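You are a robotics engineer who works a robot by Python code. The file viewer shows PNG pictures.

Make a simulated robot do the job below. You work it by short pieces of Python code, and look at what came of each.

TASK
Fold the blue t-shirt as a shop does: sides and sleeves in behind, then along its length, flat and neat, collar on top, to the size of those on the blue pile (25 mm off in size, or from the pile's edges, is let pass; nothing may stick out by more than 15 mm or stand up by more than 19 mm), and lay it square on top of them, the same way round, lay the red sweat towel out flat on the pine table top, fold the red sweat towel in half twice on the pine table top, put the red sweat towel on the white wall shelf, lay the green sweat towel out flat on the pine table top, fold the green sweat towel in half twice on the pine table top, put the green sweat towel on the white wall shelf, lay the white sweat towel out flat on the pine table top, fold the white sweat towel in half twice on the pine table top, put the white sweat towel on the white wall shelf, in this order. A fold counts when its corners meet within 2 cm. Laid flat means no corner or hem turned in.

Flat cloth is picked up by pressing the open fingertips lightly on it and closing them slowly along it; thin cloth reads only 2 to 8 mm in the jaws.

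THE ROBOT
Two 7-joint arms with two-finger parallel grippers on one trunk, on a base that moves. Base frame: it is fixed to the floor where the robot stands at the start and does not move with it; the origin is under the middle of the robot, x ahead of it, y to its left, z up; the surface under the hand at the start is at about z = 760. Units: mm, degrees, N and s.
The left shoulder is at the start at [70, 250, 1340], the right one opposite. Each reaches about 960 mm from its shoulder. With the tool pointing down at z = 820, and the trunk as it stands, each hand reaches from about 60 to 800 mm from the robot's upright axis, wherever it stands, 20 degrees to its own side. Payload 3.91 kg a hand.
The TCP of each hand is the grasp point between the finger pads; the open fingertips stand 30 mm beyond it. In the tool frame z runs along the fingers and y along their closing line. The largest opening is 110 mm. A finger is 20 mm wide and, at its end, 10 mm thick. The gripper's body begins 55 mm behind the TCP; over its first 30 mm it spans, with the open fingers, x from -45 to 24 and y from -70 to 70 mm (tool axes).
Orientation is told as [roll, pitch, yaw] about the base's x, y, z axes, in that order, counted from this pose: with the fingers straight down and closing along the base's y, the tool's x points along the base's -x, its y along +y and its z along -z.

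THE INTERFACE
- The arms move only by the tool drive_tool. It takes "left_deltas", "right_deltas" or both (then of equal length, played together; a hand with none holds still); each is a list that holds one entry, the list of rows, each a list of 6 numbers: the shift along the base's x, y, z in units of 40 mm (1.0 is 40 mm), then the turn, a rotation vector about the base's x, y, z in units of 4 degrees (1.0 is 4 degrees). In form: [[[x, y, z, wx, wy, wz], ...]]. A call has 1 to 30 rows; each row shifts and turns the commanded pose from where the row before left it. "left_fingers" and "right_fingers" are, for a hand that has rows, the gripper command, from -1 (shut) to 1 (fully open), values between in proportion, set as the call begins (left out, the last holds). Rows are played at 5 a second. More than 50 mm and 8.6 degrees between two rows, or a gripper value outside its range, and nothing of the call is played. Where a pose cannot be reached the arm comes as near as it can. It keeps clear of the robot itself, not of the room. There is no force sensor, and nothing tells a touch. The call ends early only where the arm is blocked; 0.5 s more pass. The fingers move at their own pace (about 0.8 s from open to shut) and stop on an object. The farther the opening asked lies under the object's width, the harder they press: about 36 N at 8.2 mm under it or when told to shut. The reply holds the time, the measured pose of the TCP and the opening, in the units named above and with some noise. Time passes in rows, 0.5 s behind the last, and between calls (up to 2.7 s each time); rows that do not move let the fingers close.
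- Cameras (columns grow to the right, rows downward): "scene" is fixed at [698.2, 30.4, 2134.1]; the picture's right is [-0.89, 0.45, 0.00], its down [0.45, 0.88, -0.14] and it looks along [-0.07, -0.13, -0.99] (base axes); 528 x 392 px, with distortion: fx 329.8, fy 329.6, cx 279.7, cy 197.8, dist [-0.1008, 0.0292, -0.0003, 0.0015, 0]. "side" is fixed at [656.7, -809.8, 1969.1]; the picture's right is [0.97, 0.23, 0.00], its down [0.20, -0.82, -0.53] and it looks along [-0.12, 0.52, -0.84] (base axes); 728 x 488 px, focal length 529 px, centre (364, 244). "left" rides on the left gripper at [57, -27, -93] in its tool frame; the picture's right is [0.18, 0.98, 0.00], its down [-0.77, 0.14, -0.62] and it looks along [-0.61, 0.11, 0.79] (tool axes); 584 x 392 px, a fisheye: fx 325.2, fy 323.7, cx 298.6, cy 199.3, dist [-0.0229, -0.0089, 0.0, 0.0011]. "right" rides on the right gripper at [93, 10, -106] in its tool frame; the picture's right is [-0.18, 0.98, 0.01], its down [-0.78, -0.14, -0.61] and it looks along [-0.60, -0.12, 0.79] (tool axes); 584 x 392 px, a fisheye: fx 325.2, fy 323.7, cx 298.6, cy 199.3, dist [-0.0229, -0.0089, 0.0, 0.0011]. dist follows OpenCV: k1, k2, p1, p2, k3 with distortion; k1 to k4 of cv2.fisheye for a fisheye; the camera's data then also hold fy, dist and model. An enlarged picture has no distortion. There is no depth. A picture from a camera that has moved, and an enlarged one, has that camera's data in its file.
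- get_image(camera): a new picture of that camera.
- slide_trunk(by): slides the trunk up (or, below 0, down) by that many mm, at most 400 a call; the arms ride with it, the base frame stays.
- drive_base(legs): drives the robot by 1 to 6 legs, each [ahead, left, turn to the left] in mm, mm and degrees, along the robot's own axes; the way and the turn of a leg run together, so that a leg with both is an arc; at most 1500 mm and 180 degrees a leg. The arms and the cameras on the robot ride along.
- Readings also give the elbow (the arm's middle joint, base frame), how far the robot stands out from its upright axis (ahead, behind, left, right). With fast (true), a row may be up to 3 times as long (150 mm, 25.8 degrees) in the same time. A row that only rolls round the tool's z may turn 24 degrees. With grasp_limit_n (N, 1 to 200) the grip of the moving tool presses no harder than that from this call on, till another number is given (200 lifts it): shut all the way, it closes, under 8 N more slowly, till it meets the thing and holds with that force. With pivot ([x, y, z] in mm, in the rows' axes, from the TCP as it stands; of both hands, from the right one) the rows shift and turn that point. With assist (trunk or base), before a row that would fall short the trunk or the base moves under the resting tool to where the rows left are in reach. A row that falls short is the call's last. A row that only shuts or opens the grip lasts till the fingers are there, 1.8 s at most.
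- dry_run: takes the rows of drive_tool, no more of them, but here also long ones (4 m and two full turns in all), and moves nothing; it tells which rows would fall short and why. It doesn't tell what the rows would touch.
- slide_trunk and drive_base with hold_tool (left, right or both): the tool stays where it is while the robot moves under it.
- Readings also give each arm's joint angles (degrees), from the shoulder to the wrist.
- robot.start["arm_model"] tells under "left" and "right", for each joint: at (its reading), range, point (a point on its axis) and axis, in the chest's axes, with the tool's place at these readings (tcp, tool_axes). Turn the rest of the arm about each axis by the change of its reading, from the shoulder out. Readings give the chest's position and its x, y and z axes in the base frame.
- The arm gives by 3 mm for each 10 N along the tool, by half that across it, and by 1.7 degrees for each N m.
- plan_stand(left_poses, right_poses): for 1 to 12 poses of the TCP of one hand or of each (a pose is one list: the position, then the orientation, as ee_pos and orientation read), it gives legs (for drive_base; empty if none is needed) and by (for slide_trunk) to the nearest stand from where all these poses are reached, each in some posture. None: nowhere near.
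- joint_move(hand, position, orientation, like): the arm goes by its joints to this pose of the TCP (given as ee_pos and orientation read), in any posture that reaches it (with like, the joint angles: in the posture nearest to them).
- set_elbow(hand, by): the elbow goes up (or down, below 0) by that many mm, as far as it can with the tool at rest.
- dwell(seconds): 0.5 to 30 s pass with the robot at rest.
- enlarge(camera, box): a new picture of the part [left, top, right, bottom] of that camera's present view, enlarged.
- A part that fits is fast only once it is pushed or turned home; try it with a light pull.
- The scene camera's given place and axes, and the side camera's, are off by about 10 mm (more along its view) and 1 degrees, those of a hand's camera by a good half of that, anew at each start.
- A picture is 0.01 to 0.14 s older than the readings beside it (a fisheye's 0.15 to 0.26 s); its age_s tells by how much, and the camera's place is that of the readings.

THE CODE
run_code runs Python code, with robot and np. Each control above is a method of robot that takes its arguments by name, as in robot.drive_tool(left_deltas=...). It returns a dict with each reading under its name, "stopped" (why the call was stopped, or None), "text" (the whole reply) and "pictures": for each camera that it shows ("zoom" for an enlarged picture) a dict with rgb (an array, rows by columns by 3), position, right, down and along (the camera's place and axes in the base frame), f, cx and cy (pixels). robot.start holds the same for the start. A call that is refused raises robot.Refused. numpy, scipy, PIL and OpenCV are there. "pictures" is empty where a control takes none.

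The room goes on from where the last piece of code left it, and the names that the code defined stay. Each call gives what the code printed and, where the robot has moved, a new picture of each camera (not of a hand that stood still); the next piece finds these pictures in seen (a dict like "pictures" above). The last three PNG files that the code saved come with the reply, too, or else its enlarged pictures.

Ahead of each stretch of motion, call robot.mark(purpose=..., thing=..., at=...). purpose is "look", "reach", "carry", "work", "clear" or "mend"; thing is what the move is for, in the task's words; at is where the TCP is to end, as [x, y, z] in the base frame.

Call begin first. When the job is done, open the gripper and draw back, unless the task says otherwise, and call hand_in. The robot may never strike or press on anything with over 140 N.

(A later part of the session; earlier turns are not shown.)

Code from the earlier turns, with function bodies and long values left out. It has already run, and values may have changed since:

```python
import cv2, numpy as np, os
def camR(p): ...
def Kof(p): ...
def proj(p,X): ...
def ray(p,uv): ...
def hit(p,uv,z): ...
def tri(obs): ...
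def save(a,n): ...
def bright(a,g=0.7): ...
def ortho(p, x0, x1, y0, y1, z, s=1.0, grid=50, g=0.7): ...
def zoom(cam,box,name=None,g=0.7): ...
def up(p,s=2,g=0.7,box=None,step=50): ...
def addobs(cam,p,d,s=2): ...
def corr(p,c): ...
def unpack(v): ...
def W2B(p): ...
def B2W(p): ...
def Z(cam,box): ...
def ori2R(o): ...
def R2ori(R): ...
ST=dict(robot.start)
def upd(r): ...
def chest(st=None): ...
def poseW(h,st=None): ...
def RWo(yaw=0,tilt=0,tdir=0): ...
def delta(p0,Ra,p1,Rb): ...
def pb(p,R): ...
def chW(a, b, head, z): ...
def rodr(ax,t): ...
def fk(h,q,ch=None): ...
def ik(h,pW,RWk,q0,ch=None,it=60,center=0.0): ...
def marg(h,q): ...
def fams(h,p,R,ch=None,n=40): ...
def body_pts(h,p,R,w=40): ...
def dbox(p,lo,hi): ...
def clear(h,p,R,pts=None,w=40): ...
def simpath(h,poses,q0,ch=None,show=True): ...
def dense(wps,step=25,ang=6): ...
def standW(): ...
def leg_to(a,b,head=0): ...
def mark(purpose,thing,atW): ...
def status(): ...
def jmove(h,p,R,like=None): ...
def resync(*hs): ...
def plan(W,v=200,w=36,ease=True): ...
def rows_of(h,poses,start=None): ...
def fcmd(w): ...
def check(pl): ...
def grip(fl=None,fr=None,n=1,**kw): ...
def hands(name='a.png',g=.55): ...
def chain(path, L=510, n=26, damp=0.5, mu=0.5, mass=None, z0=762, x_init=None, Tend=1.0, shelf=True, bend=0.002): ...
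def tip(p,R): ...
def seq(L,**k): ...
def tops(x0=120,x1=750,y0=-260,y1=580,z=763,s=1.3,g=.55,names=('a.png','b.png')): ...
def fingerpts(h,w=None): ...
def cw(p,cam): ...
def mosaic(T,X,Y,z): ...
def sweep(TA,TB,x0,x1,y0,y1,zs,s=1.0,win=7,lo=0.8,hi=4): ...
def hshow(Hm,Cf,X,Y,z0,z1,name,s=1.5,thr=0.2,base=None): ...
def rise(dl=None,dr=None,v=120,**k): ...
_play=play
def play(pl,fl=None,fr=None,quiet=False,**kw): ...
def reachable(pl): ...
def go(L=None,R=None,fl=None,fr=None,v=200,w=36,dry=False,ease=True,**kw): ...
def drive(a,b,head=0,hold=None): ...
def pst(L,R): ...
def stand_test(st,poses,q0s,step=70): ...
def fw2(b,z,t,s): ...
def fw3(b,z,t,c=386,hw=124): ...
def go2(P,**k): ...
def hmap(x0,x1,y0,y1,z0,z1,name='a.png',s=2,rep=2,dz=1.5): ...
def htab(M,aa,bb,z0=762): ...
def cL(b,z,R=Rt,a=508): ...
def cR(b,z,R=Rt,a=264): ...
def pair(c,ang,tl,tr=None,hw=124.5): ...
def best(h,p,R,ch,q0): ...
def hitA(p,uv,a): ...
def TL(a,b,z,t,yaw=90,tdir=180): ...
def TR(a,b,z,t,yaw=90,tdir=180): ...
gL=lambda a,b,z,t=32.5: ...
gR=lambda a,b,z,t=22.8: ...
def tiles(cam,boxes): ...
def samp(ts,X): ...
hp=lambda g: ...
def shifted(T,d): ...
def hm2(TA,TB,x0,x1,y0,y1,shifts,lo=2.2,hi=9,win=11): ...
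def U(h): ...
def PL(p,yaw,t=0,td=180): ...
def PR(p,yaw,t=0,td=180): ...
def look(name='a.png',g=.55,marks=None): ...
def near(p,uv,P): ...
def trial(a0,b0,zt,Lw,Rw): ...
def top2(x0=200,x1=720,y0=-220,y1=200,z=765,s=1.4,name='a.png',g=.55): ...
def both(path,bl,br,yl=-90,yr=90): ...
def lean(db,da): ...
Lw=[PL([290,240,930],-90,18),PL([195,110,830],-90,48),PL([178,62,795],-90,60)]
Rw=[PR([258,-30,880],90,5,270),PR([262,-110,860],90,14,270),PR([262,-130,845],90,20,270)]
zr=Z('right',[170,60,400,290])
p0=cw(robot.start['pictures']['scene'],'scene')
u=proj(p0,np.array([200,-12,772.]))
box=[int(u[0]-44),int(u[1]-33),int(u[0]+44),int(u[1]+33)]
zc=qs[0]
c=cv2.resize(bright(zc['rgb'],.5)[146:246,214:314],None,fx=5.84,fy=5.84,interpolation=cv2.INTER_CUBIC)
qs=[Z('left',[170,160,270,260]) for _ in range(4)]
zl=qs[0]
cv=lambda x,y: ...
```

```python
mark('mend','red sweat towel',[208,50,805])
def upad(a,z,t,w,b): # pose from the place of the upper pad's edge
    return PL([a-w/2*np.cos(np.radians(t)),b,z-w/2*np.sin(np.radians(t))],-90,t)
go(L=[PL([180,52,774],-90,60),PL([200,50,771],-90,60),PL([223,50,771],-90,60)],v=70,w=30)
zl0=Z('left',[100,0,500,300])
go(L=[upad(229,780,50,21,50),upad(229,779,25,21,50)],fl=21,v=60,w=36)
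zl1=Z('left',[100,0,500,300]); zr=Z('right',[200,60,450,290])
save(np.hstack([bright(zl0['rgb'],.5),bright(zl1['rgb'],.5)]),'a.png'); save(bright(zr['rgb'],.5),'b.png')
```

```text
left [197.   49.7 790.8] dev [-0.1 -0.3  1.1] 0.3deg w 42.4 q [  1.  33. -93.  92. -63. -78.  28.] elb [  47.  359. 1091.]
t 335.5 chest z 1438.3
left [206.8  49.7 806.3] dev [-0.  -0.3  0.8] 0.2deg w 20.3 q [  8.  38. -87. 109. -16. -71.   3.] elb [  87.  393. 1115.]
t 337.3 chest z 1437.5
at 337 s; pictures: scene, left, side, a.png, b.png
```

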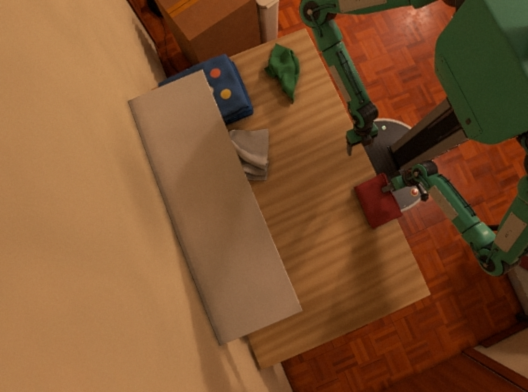

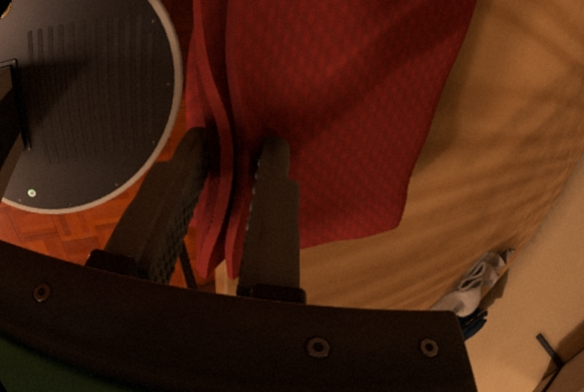

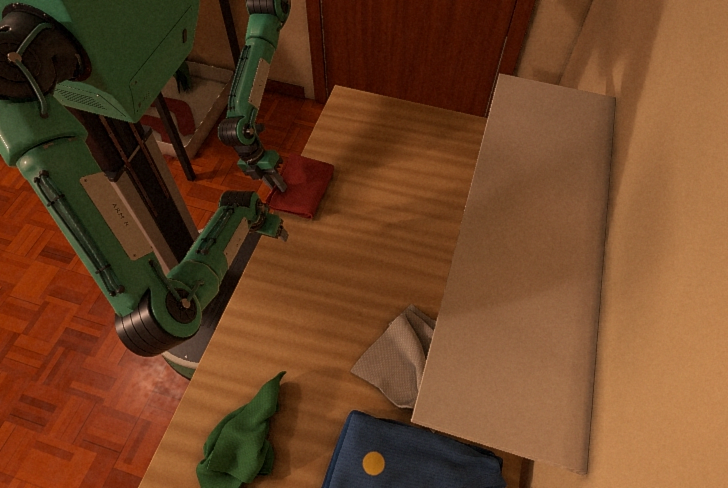

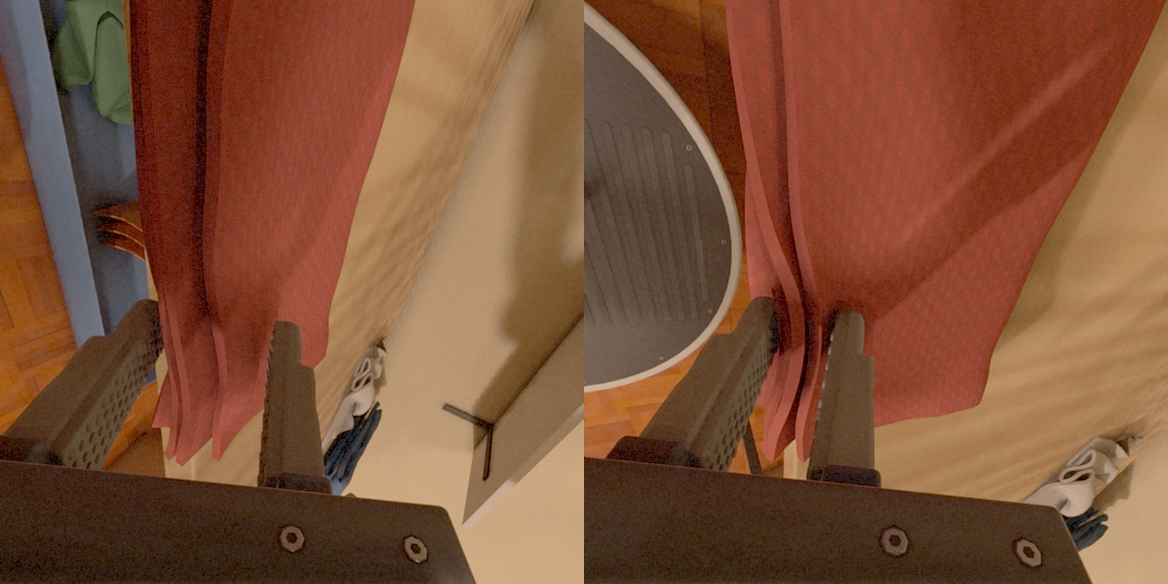

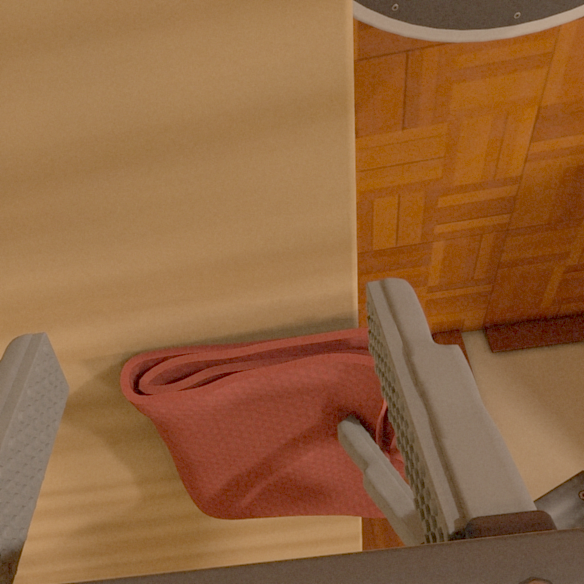

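```python
qs=[Z('left',[160,80,320,280]) for _ in range(3)]; zl=qs[0]; zl['rgb']=np.mean([q['rgb'] for q in qs],0).astype(np.uint8)
save(bright(zl['rgb'],.4),'a.png')
zd=Z('side',[250,160,340,220]); save(bright(zd['rgb'],.5),'b.png')
```

```text
at 337 s; pictures: a.png, b.png
```

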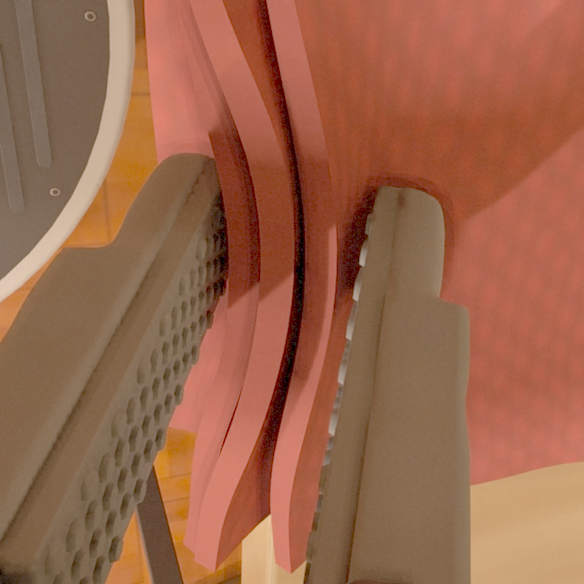

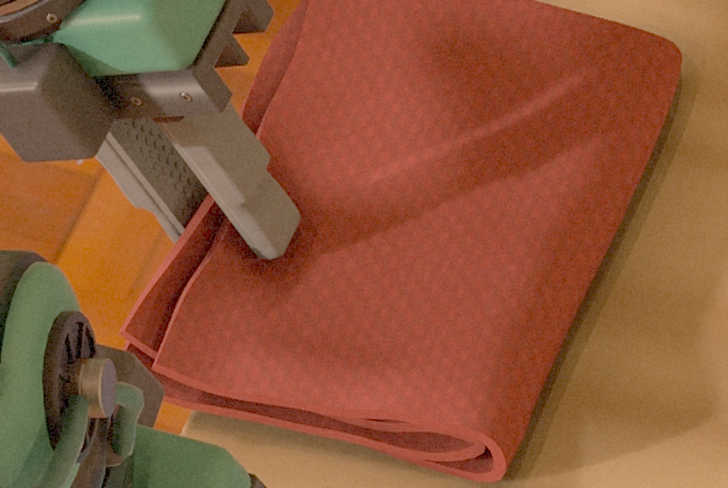

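```python
grip(0,None,n=3,grasp_limit_n=30)
w=ST['left_grip_width']
go(L=[upad(220,780,50,10,50),upad(214,780,88,10,50)],v=60,w=36)
zl=Z('left',[100,0,500,300]); zr=Z('right',[200,60,450,290]); zd=Z('side',[240,160,340,227])
save(np.hstack([bright(zl['rgb'],.5),bright(zr['rgb'],.5)]),'a.png'); save(bright(zd['rgb'],.5),'b.png')
a_,b_=top2(150,400,-60,240,z=775,s=2,name='c.png')
```

```text
left [207.   50.4 807.5] dev [0.2 0.4 2. ] 0.2deg w 7.3 q [  8.  39. -87. 110. -16. -71.   3.] elb [  86.  394. 1116.]
t 338.4 chest z 1437.5
left [182.5  49.4 780.9] dev [-1.3 -0.6  1.1] 0.3deg w 6.9 q [ -2.  23. -94.  68. -88. -94.  45.] elb [  28.  296. 1062.]
t 340.8 chest z 1437.4
at 341 s; pictures: scene, left, side, a.png, b.png, c.png
```

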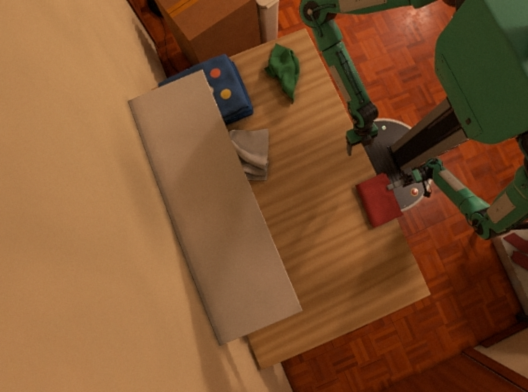

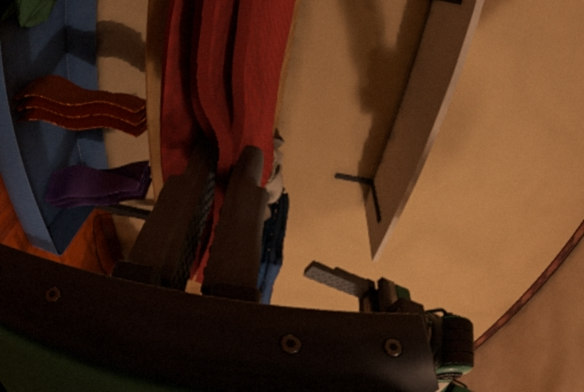

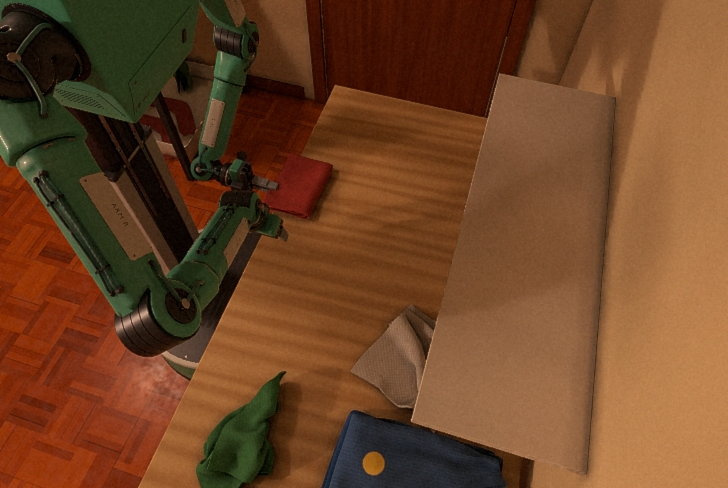

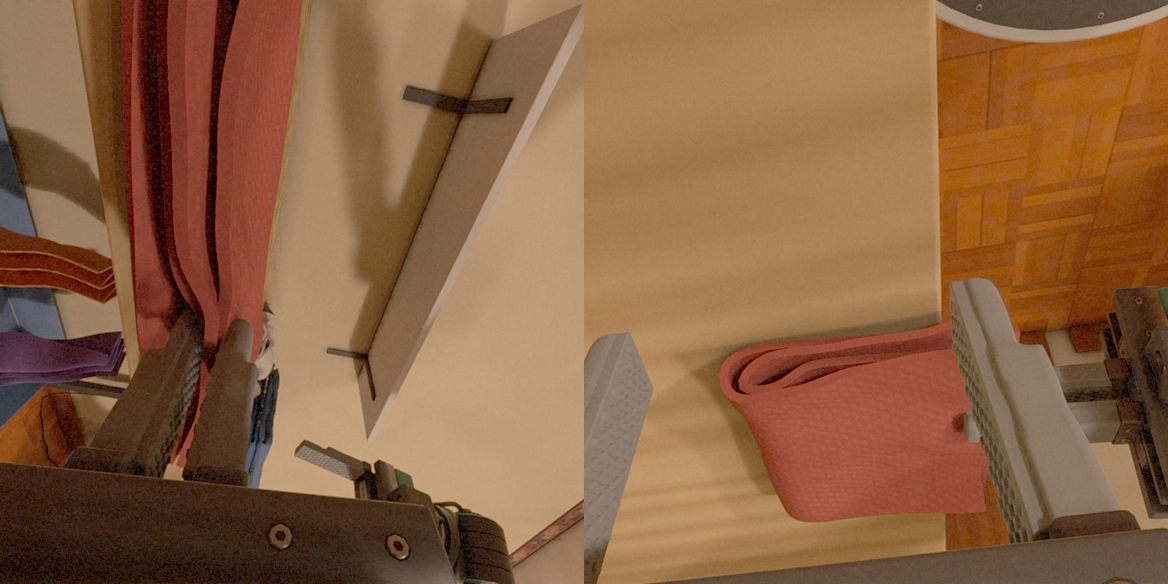

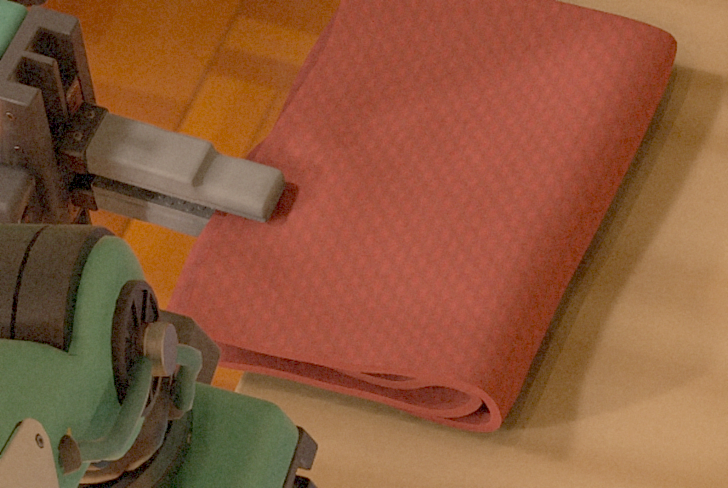

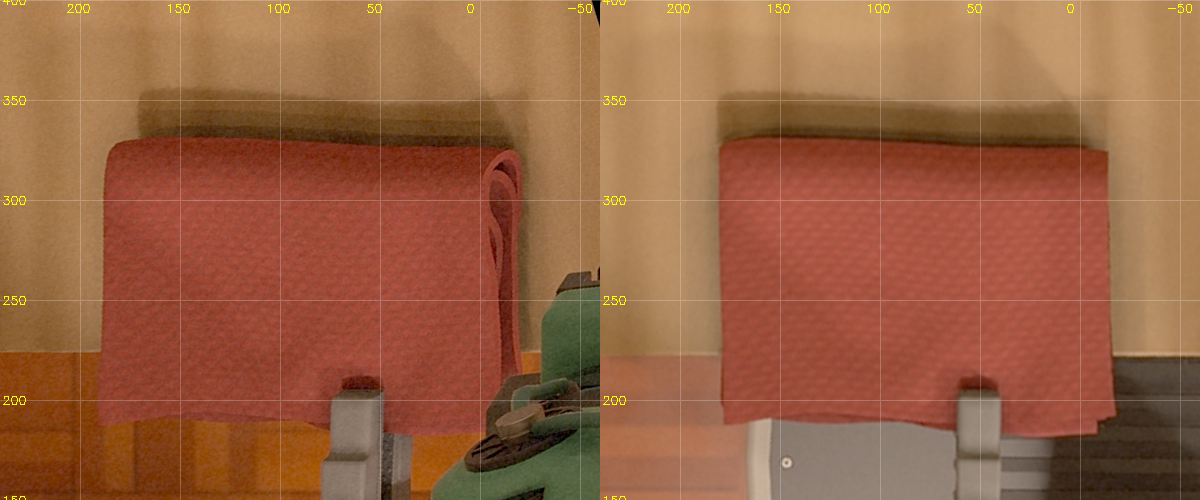

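```python
import inspect
print(status())
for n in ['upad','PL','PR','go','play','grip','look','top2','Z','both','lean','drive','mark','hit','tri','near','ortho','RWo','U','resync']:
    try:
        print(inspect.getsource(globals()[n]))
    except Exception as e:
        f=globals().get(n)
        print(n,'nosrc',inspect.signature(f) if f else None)
```

```text
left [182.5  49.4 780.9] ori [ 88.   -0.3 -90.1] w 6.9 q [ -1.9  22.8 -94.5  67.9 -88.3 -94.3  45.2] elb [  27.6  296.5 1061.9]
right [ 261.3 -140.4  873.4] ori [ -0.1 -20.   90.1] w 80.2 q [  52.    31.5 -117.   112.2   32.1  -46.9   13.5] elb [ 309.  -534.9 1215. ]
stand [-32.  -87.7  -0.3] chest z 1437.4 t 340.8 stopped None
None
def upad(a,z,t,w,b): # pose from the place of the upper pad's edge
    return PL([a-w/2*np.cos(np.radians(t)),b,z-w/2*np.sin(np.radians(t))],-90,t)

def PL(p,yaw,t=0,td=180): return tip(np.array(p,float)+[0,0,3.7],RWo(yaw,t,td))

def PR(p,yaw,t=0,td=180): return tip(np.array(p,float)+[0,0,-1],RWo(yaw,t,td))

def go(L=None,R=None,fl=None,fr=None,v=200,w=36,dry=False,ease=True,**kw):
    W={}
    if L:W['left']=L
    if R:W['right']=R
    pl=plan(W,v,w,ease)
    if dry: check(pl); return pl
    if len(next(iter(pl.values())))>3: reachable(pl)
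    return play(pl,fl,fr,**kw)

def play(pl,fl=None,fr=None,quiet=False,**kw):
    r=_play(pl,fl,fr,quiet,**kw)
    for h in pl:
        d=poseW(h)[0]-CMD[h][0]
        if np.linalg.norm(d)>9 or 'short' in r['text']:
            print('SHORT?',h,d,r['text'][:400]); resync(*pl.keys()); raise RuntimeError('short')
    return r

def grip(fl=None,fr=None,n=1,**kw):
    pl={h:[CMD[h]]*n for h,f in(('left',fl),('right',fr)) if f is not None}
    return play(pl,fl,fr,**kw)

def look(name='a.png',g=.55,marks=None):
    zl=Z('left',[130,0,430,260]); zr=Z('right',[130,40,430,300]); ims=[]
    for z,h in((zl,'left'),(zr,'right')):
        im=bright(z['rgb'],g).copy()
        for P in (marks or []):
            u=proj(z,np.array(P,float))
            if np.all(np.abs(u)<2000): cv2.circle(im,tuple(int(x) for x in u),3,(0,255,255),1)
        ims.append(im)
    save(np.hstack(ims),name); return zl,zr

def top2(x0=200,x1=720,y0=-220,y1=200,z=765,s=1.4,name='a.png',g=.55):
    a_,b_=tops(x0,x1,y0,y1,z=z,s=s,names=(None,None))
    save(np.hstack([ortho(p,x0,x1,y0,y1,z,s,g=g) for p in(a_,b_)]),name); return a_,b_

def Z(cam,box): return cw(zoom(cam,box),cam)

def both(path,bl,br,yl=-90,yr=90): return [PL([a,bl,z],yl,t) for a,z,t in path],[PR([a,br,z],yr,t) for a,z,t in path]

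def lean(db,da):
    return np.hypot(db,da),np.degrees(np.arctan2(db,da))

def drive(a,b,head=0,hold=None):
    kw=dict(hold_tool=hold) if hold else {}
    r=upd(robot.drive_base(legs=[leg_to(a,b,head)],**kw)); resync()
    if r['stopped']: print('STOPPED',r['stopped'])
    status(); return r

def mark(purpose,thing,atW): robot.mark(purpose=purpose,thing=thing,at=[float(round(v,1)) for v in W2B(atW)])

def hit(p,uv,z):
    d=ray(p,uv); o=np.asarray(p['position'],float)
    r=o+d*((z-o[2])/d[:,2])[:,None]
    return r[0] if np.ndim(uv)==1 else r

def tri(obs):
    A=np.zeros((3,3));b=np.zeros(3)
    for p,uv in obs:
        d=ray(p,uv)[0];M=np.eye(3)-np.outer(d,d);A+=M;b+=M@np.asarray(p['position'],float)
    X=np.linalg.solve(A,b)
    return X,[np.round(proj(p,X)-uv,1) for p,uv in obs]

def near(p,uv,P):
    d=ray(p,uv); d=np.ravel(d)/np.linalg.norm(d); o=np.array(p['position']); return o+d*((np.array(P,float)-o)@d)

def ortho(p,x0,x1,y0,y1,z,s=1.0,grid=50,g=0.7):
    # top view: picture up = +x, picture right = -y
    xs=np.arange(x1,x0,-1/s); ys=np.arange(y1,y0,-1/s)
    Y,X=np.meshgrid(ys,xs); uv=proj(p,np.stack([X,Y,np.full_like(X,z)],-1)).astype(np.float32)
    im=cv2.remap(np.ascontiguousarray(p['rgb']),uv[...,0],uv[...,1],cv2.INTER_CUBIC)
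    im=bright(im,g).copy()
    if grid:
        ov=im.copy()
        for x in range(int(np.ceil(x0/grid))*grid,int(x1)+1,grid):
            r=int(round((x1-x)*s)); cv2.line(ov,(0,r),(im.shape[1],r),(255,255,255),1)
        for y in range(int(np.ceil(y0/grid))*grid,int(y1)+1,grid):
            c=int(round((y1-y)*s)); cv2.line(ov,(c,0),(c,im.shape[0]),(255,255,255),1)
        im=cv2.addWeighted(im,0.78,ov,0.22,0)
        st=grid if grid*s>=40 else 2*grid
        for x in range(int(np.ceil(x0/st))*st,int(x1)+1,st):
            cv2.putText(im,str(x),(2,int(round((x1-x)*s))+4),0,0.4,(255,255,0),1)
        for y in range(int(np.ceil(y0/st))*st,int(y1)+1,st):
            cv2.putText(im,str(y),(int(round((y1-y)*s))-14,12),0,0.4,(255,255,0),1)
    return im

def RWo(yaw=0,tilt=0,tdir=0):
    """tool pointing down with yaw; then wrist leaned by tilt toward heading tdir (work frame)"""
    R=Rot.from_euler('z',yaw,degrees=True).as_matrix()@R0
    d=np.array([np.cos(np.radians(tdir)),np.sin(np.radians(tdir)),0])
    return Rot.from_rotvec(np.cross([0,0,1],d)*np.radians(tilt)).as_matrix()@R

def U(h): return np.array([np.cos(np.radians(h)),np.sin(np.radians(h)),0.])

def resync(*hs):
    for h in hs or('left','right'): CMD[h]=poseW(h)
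at 341 s; pictures: none, as the robot has not moved
```

```python
a_,b_=top2(120,400,-80,240,z=770,s=2.2,name='a.png')
L=cw(robot.get_image(camera='left')['pictures']['left'],'left'); R=cw(robot.get_image(camera='right')['pictures']['right'],'right')
save(np.hstack([bright(L['rgb'],.6),bright(R['rgb'],.6)]),'b.png')
S=robot.get_image(camera='side')['pictures']['side']; C=robot.get_image(camera='scene')['pictures']['scene']
save(np.hstack([S['rgb'][:392+96],np.vstack([C['rgb'],np.zeros((96,528,3),np.uint8)])]),'c.png')
```

```text
at 341 s; pictures: a.png, b.png, c.png
```

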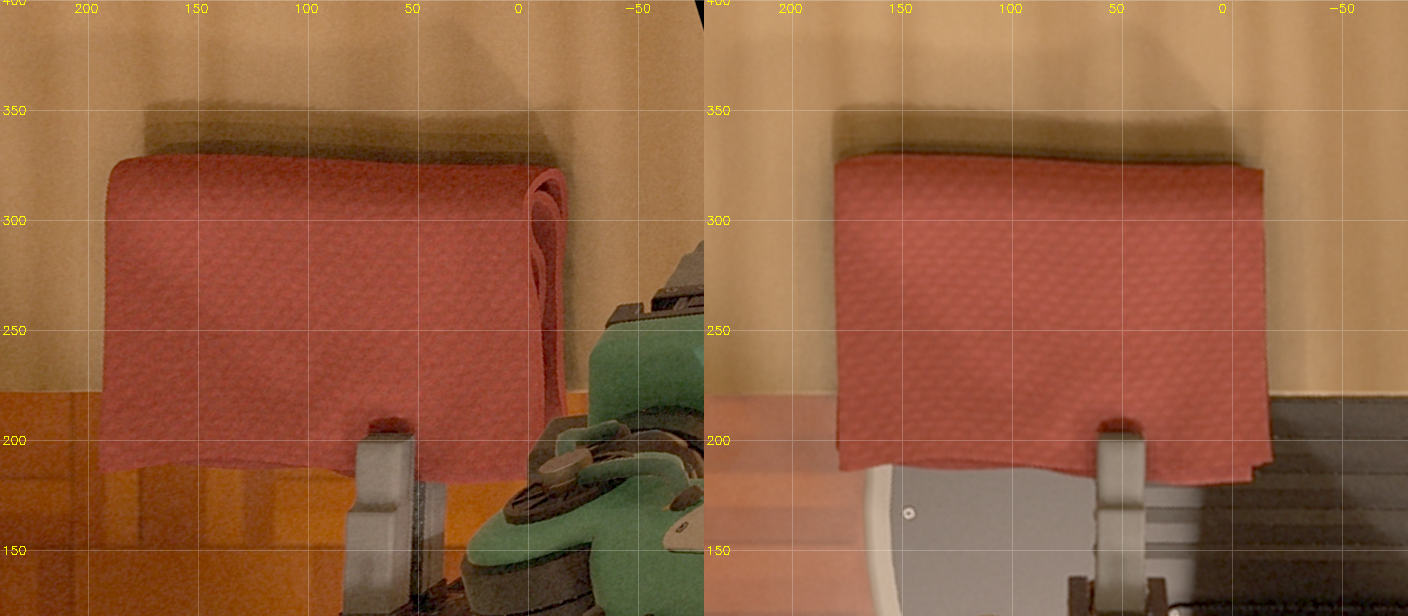

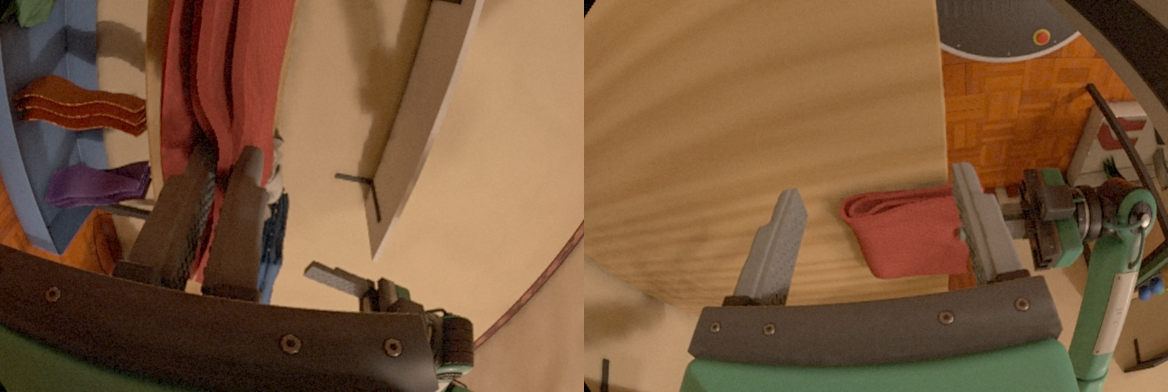

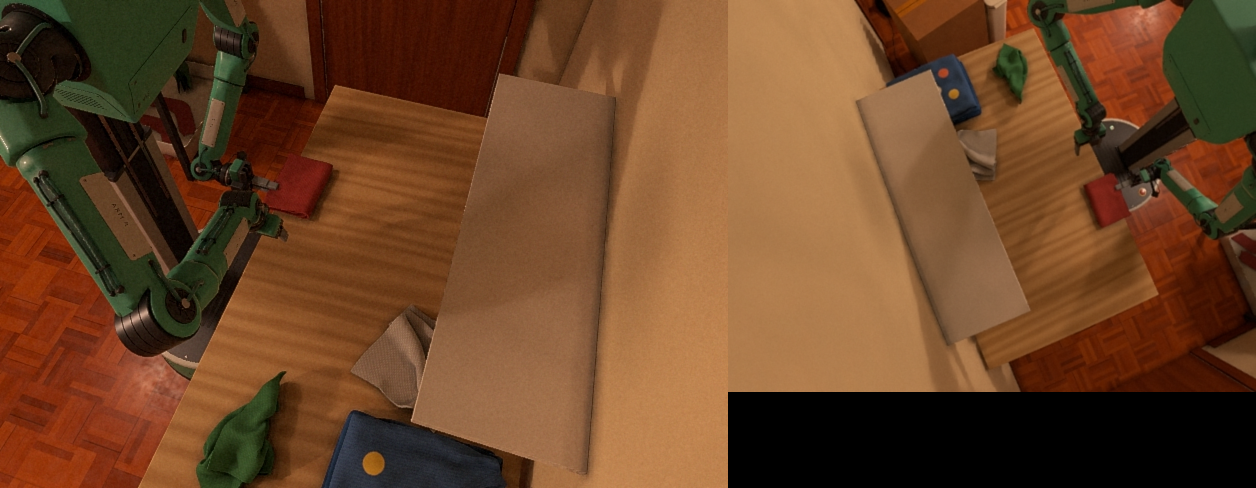

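```python
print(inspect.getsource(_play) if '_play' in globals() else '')
mark('clear','red sweat towel',[135,50,772])
grip(28,None,n=2)
go(L=[PL([165,50,772],-90,88)],v=90)
r=upd(robot.dwell(seconds=1.2))
a_,b_=top2(120,400,-80,240,z=770,s=2.2,name='a.png')
L=cw(robot.get_image(camera='left')['pictures']['left'],'left'); R=Z('right',[230,140,430,300])
save(bright(L['rgb'],.6),'b.png'); save(bright(R['rgb'],.6),'c.png')
```

```text
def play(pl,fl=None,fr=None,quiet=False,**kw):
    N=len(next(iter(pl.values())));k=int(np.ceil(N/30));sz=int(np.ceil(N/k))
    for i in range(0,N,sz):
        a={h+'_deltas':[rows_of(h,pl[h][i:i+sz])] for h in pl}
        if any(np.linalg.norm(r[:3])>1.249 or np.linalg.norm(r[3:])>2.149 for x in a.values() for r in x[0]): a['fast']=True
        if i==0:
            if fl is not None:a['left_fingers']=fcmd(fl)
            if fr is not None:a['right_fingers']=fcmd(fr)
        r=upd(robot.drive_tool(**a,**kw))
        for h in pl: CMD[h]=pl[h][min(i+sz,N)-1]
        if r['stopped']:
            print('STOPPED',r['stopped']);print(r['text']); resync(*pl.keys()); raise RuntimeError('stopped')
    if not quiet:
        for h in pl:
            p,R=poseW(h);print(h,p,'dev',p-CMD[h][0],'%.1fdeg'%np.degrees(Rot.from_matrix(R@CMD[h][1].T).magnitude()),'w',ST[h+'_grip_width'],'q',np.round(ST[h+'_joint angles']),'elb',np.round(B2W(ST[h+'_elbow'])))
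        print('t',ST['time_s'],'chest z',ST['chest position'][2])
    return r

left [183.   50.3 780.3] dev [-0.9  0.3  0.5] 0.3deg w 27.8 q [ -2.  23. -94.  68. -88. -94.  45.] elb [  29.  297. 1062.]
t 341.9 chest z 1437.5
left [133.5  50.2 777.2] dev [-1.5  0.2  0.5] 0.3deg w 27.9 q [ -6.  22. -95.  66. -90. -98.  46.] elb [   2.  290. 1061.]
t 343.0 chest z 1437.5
at 344 s; pictures: scene, left, side, a.png, b.png, c.png
```

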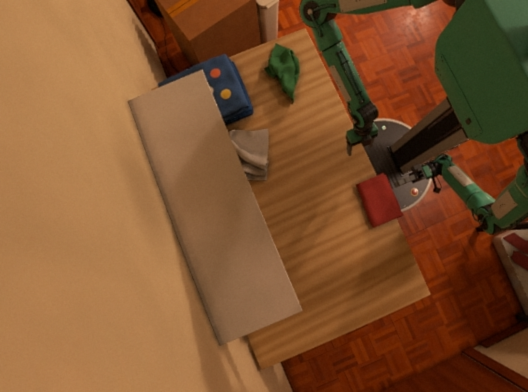

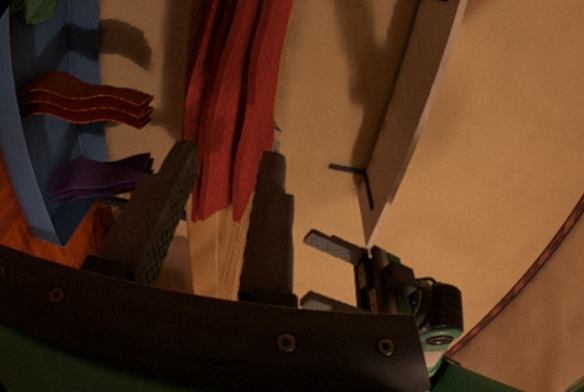

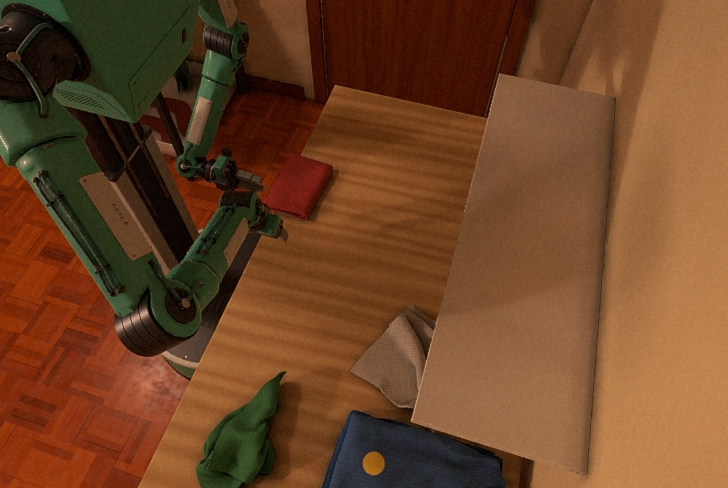

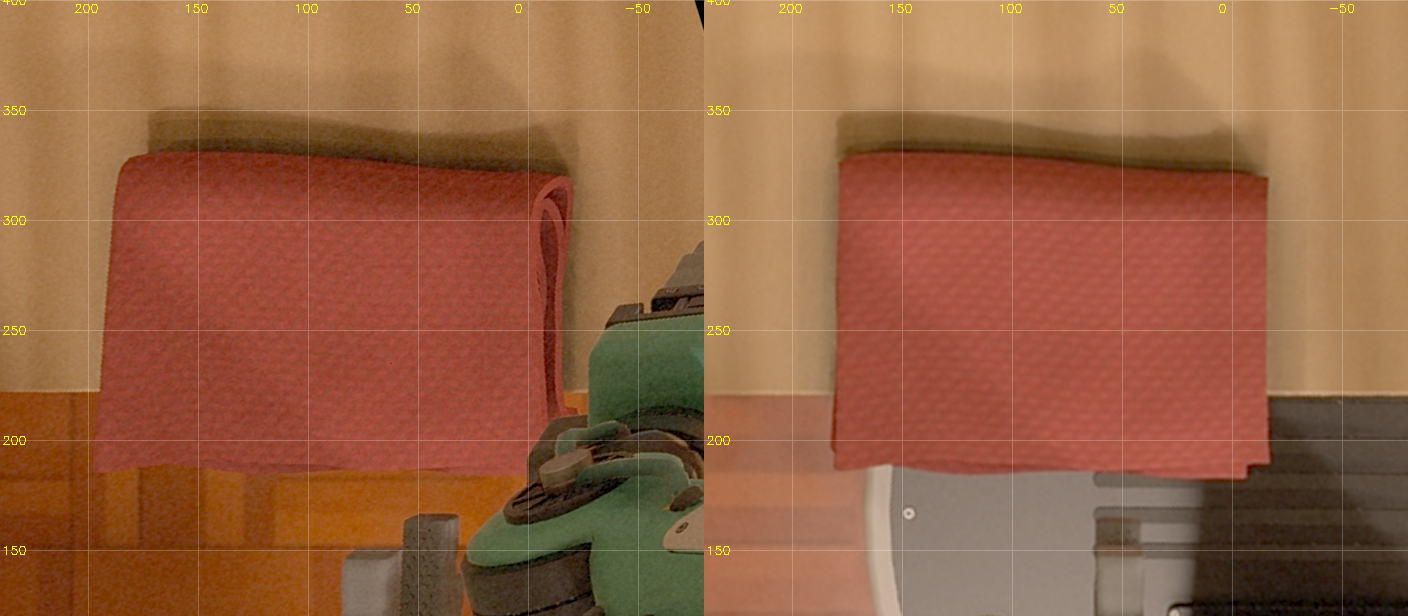

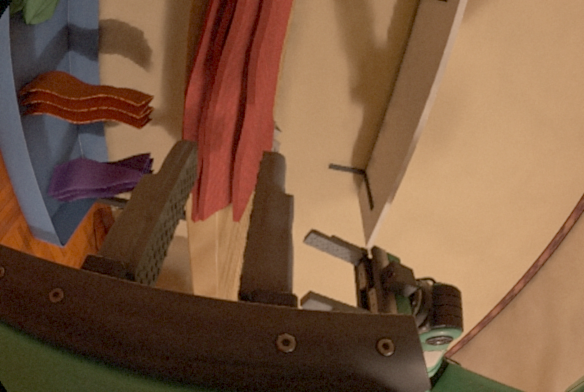

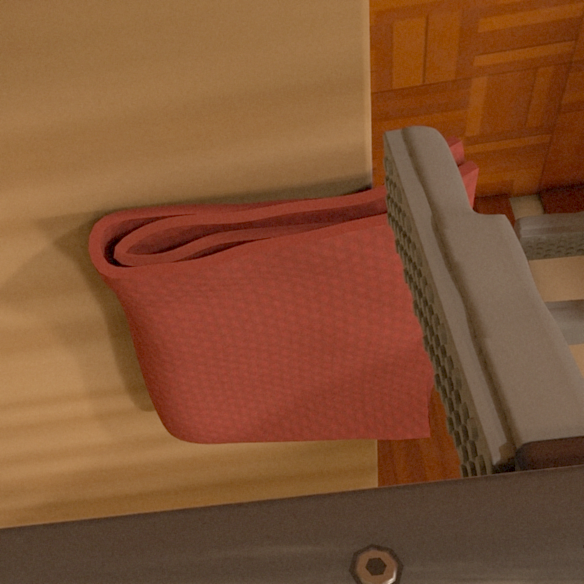

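```python
zl=Z('left',[165,170,275,250]); zr=Z('right',[340,150,420,230]); 
print(zl['rgb'].shape,zr['rgb'].shape)
save(bright(zl['rgb'],.5),'a.png'); save(bright(zr['rgb'],.5),'b.png')
zs=Z('scene',[370,160,410,200]); save(bright(zs['rgb'],.6),'c.png')
```

```text
(584, 584, 3) (584, 584, 3)
at 344 s; pictures: a.png, b.png, c.png
```

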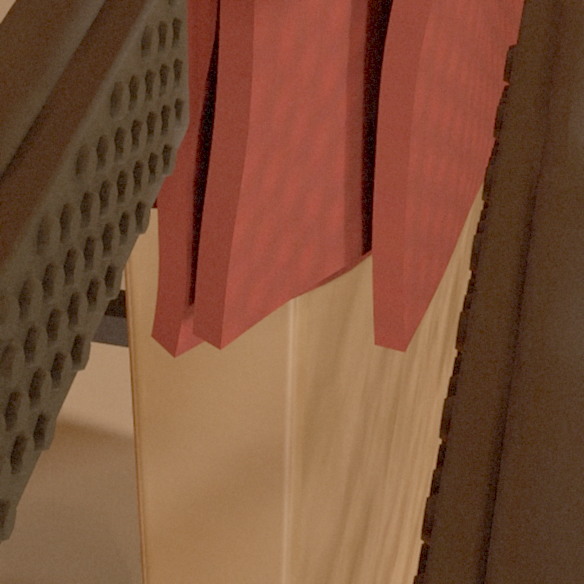

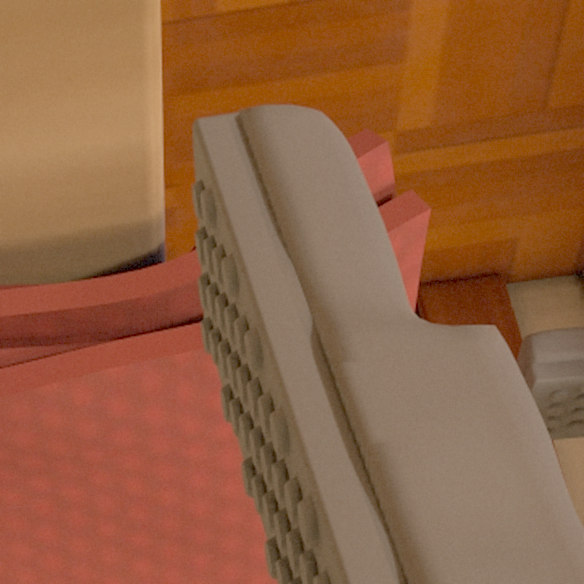

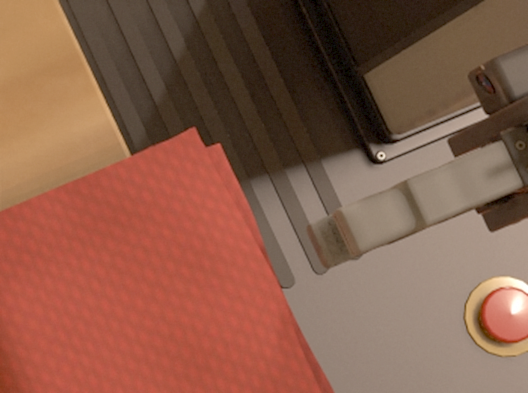

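```python
np.set_printoptions(precision=1,suppress=True)
print('bottom',tri([(zl,(164,349)),(zr,(379,137))]))
print('2nd',tri([(zl,(207,342)),(zr,(421,200))]))
print('top',tri([(zl,(390,349)),(zs,(196,127))]))
print('2nd w scene',tri([(zl,(220,349)),(zs,(220,143))]))
for uv in [(355,260),(300,297),(355,0),(355,130)]:
    print(uv,[hit(zl,uv,z) for z in (765,768,771)])
for uv in [(207,342),(235,0),(390,349),(400,0)]:
    d=ray(zl,uv)[0]; o=np.array(zl['position'])
    print(uv,[o+d*(a-o[0])/d[0] for a in (184,190,200)])
d=ray(zl,(355,260))[0]; print([o+d*(a-o[0])/d[0] for a in (184,190,195,200,210)])
d=ray(zl,(355,0))[0]; print([o+d*(a-o[0])/d[0] for a in (184,190,195,200,210)])
zl2=Z('left',[150,0,330,180]); save(bright(zl2['rgb'],.5),'a.png')
```

```text
bottom (array([179.3,  -2.9, 751.9]), [array([-6. ,  6.4]), array([-4.2,  5.5])])
2nd (array([174. ,   4.7, 758.5]), [array([-4.7,  4.8]), array([-3. ,  4.1])])
top (array([193.8, -13.6, 776.9]), [array([ 2.8, 21.3]), array([-2.3,  6. ])])
2nd w scene (array([180.2,  -4.6, 759. ]), [array([ 2.6, 20.9]), array([-1.9,  5.3])])
(355, 260) [array([232.5, -29.3, 765. ]), array([213.8, -13.4, 768. ]), array([195.1,   2.5, 771. ])]
(300, 297) [array([192.9,  -2.9, 765. ]), array([178.2,  10.4, 768. ]), array([163.5,  23.7, 771. ])]
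(355, 0) [array([219.3,  24.1, 765. ]), array([201.9,  34.7, 768. ]), array([184.5,  45.2, 771. ])]
(355, 130) [array([225.3,   0. , 765. ]), array([207.3,  13. , 768. ]), array([189.3,  26. , 771. ])]
(207, 342) [array([184. ,  -4.2, 756.2]), array([190. , -10. , 754.5]), array([200. , -19.7, 751.7])]
(235, 0) [array([184. ,  43.2, 759.2]), array([190. ,  39.4, 757.7]), array([200. ,  33.1, 755.1])]
(390, 349) [array([184. ,  -0.7, 777.5]), array([190. ,  -6.3, 776.8]), array([200. , -15.8, 775.5])]
(400, 0) [array([184. ,  46.5, 775.5]), array([190. ,  42.9, 774.7]), array([200. ,  36.9, 773.3])]
[array([184. ,  12. , 772.8]), array([190. ,   6.9, 771.8]), array([195. ,   2.7, 771. ]), array([200. ,  -1.6, 770.2]), array([210. , -10.1, 768.6])]
[array([184. ,  45.6, 771.1]), array([190. ,  41.9, 770.1]), array([195. ,  38.9, 769.2]), array([200. ,  35.9, 768.3]), array([210. ,  29.8, 766.6])]
at 344 s; pictures: a.png
```

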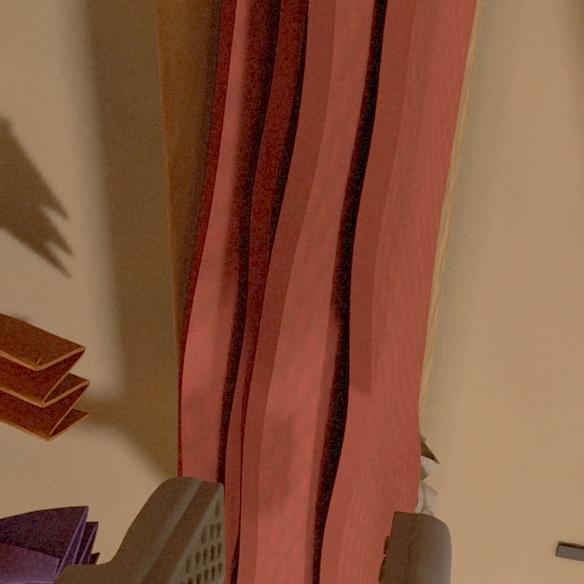

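```python
mark('reach','red sweat towel',[182,65,762])
go(L=[PL([170,65,758],-90,88)],fl=66,v=60)
Lp=cw(robot.get_image(camera='left')['pictures']['left'],'left')
zl3=Z('left',[180,20,400,240]); save(bright(zl3['rgb'],.5),'a.png')
zl4=Z('left',[215,140,325,250]); save(bright(zl4['rgb'],.5),'b.png')
```

```text
left [139.9  65.1 764.3] dev [-0.1  0.1  1.6] 0.3deg w 65.9 q [ -6.  22. -95.  62. -90. -97.  50.] elb [   4.  290. 1061.]
t 345.2 chest z 1437.5
at 345 s; pictures: scene, left, side, a.png, b.png
```

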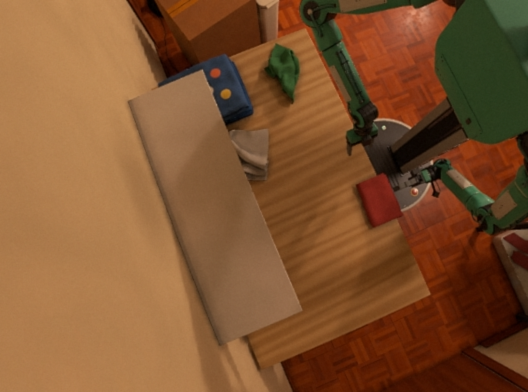

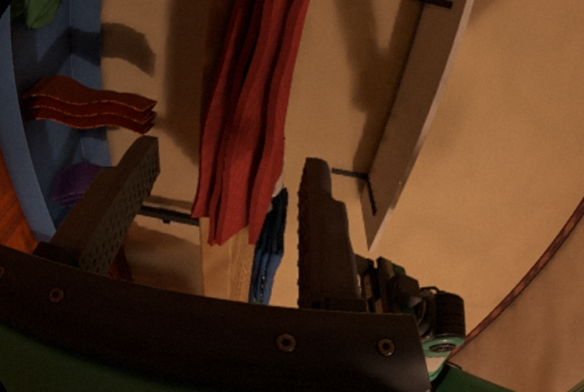

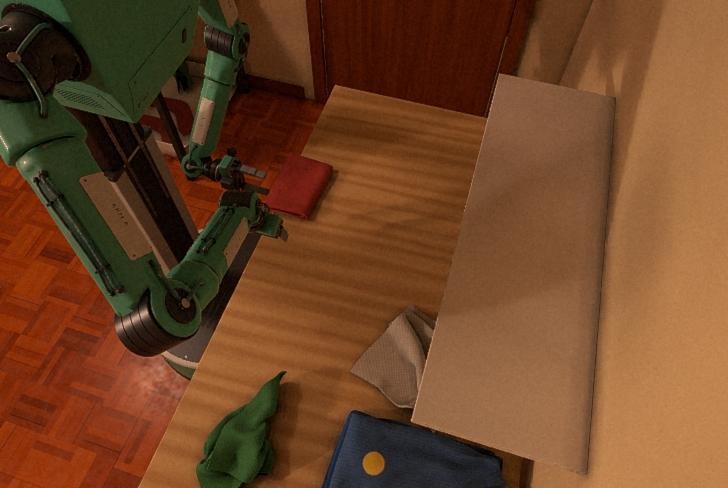

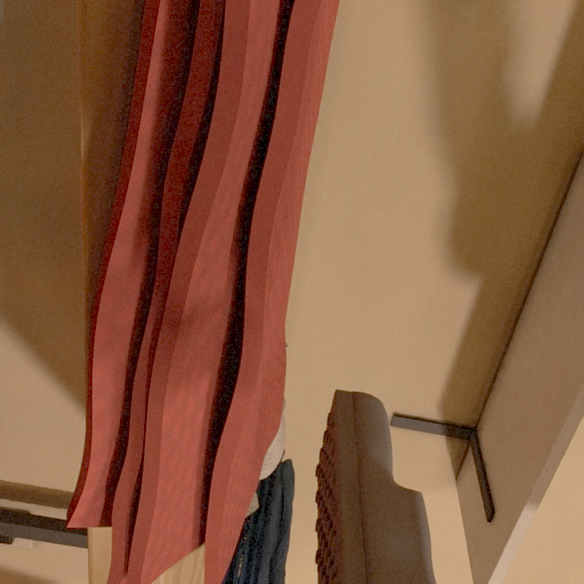

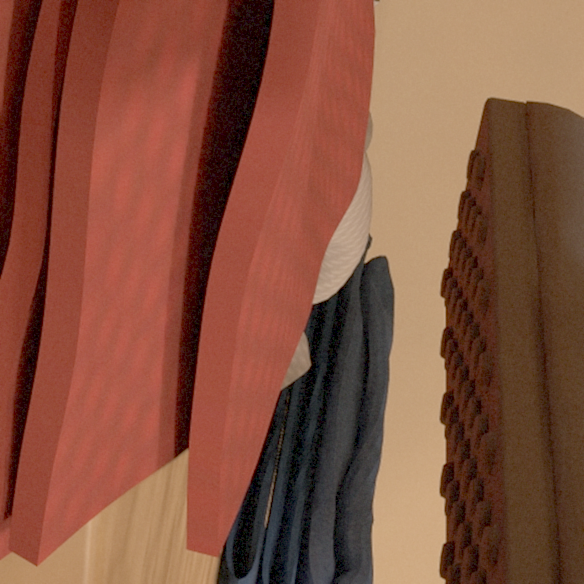

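```python
o=np.array(zl3['position']); print(o)
d=ray(zl3,(68,527))[0]; print('bottom corner',[o+d*(b-o[1])/d[1] for b in (0,-5,-10,-15,-20)])
for uv in [(80,490),(88,400),(95,300),(120,180),(145,0)]:
    d=ray(zl3,uv)[0]; print(uv,[o+d*(a-o[0])/d[0] for a in (190,197,205)])
zl5=Z('left',[180,180,280,280]); save(bright(zl5['rgb'],.5),'a.png')
zr=Z('right',[320,140,420,240]); save(bright(zr['rgb'],.5),'b.png')
zsd=Z('side',[255,140,345,230]); save(bright(zsd['rgb'],.5),'c.png')
```

```text
[ 51.8 144.6 781.6]
bottom corner [array([201.9,   0. , 733.1]), array([207. ,  -5. , 731.4]), array([212.2, -10. , 729.7]), array([217.4, -15. , 728.1]), array([222.6, -20. , 726.4])]
(80, 490) [array([190. ,  24.5, 740.2]), array([197. ,  18.4, 738.1]), array([205. ,  11.4, 735.7])]
(88, 400) [array([190. ,  51.1, 742.3]), array([197. ,  46.4, 740.4]), array([205. ,  41. , 738.1])]
(95, 300) [array([190. ,  75.6, 744. ]), array([197. ,  72.1, 742.1]), array([205. ,  68.1, 739.9])]
(120, 180) [array([190. , 100.3, 748.6]), array([197. ,  98. , 746.9]), array([205. ,  95.4, 745. ])]
(145, 0) [array([190. , 128.9, 752. ]), array([197. , 128.1, 750.5]), array([205. , 127.2, 748.8])]
at 345 s; pictures: a.png, b.png, c.png
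```

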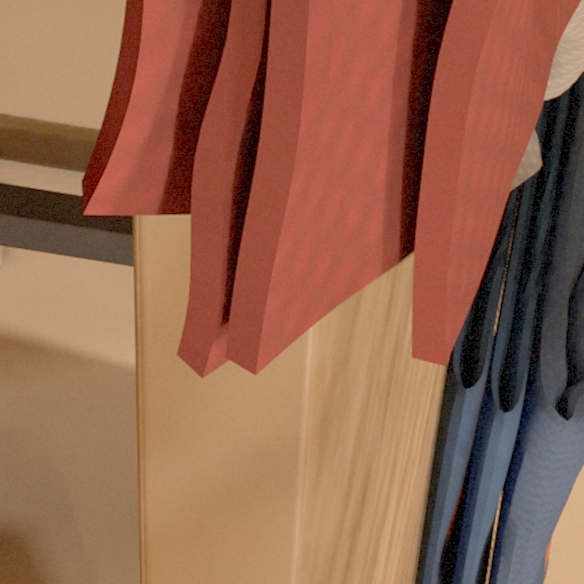

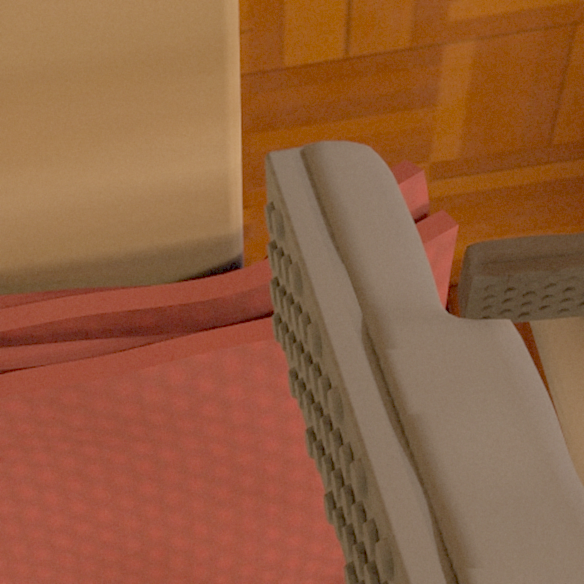

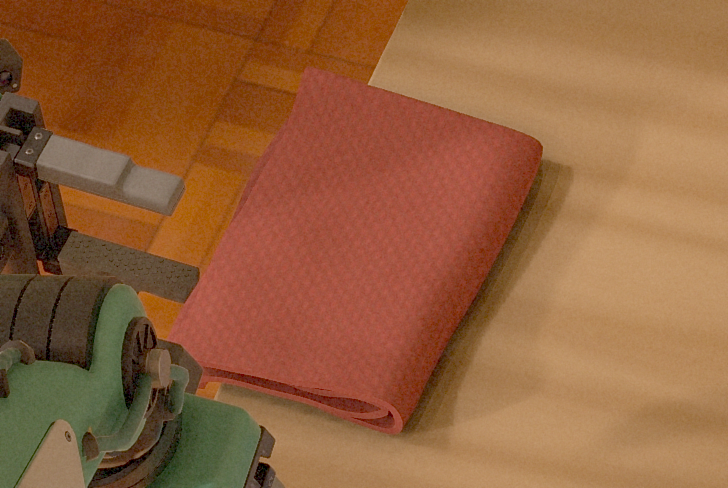

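```python
for uv in [(310,335),(300,580)]: print('top edge',[hit(zl5,uv,z) for z in (760,762,764)])
for uv in [(135,225),(140,580)]:
    d=ray(zl5,uv)[0]; print('low edge',[o+d*(a-o[0])/d[0] for a in (218,222)])
for uv in [(291,310),(287,580)]: print('top edge',[hit(zl,uv,z) for z in (760,762,764)])
# two-view line of the table's lower edge
def plane(p,u1,u2):
    n=np.cross(ray(p,u1)[0],ray(p,u2)[0]); n/=np.linalg.norm(n); return n,n@np.array(p['position'])
for A,B in [(((310,335),(300,580)),((291,310),(287,580))),(((135,225),(140,580)),((128,265),(143,580)))]:
    n1,c1=plane(zl5,*A); n2,c2=plane(zl,*B)
    print(np.linalg.solve(np.array([n1,n2,[0,1,0]]),[c1,c2,-40]))
```

```text
top edge [array([199.8, -12. , 760. ]), array([186.1,   2.5, 762. ]), array([172.4,  17. , 764. ])]
top edge [array([208.1, -71.7, 760. ]), array([193.7, -51.7, 762. ]), array([179.2, -31.7, 764. ])]
low edge [array([218., -16., 734.]), array([222. , -19.8, 732.8])]
low edge [array([218. , -91. , 734.1]), array([222. , -96.7, 733. ])]
top edge [array([211.8, -22.5, 760. ]), array([202.3, -13.8, 762. ]), array([192.8,  -5.1, 764. ])]
top edge [array([216. , -86.1, 760. ]), array([206.2, -73.8, 762. ]), array([196.5, -61.4, 764. ])]
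[242.5 -40.  753.4]
[246. -40. 726.]
at 345 s; pictures: none, as the robot has not moved
```

```python
mark('reach','red sweat towel',[185,50,779])
go(L=[PL([190,54,759],-90,88),PL([214,50,762],-90,88),PL([214,50,773],-90,88),PL([208,50,783],-90,88),PL([201,50,792],-90,88)],v=60)
go(L=[PL([204,50,784],-90,88),PL([215,50,776],-90,88)],fl=32,v=45)
zl=Z('left',[170,40,390,260]); save(bright(zl['rgb'],.5),'a.png')
zr=Z('right',[320,140,420,240]); save(bright(zr['rgb'],.5),'b.png')
a_,b_=top2(120,400,-80,240,z=770,s=2.2,name='c.png')
```

```text
left [171.   50.7 798. ] dev [0.  0.7 1.3] 0.3deg w 65.9 q [ -3.  25. -95.  72. -89. -95.  43.] elb [  22.  309. 1067.]
t 347.1 chest z 1438.0
left [184.4  50.  781.5] dev [-0.6 -0.   0.8] 0.3deg w 33.7 q [ -2.  23. -94.  68. -88. -94.  45.] elb [  28.  298. 1063.]
t 348.3 chest z 1438.0
at 349 s; pictures: scene, left, side, a.png, b.png, c.png
```

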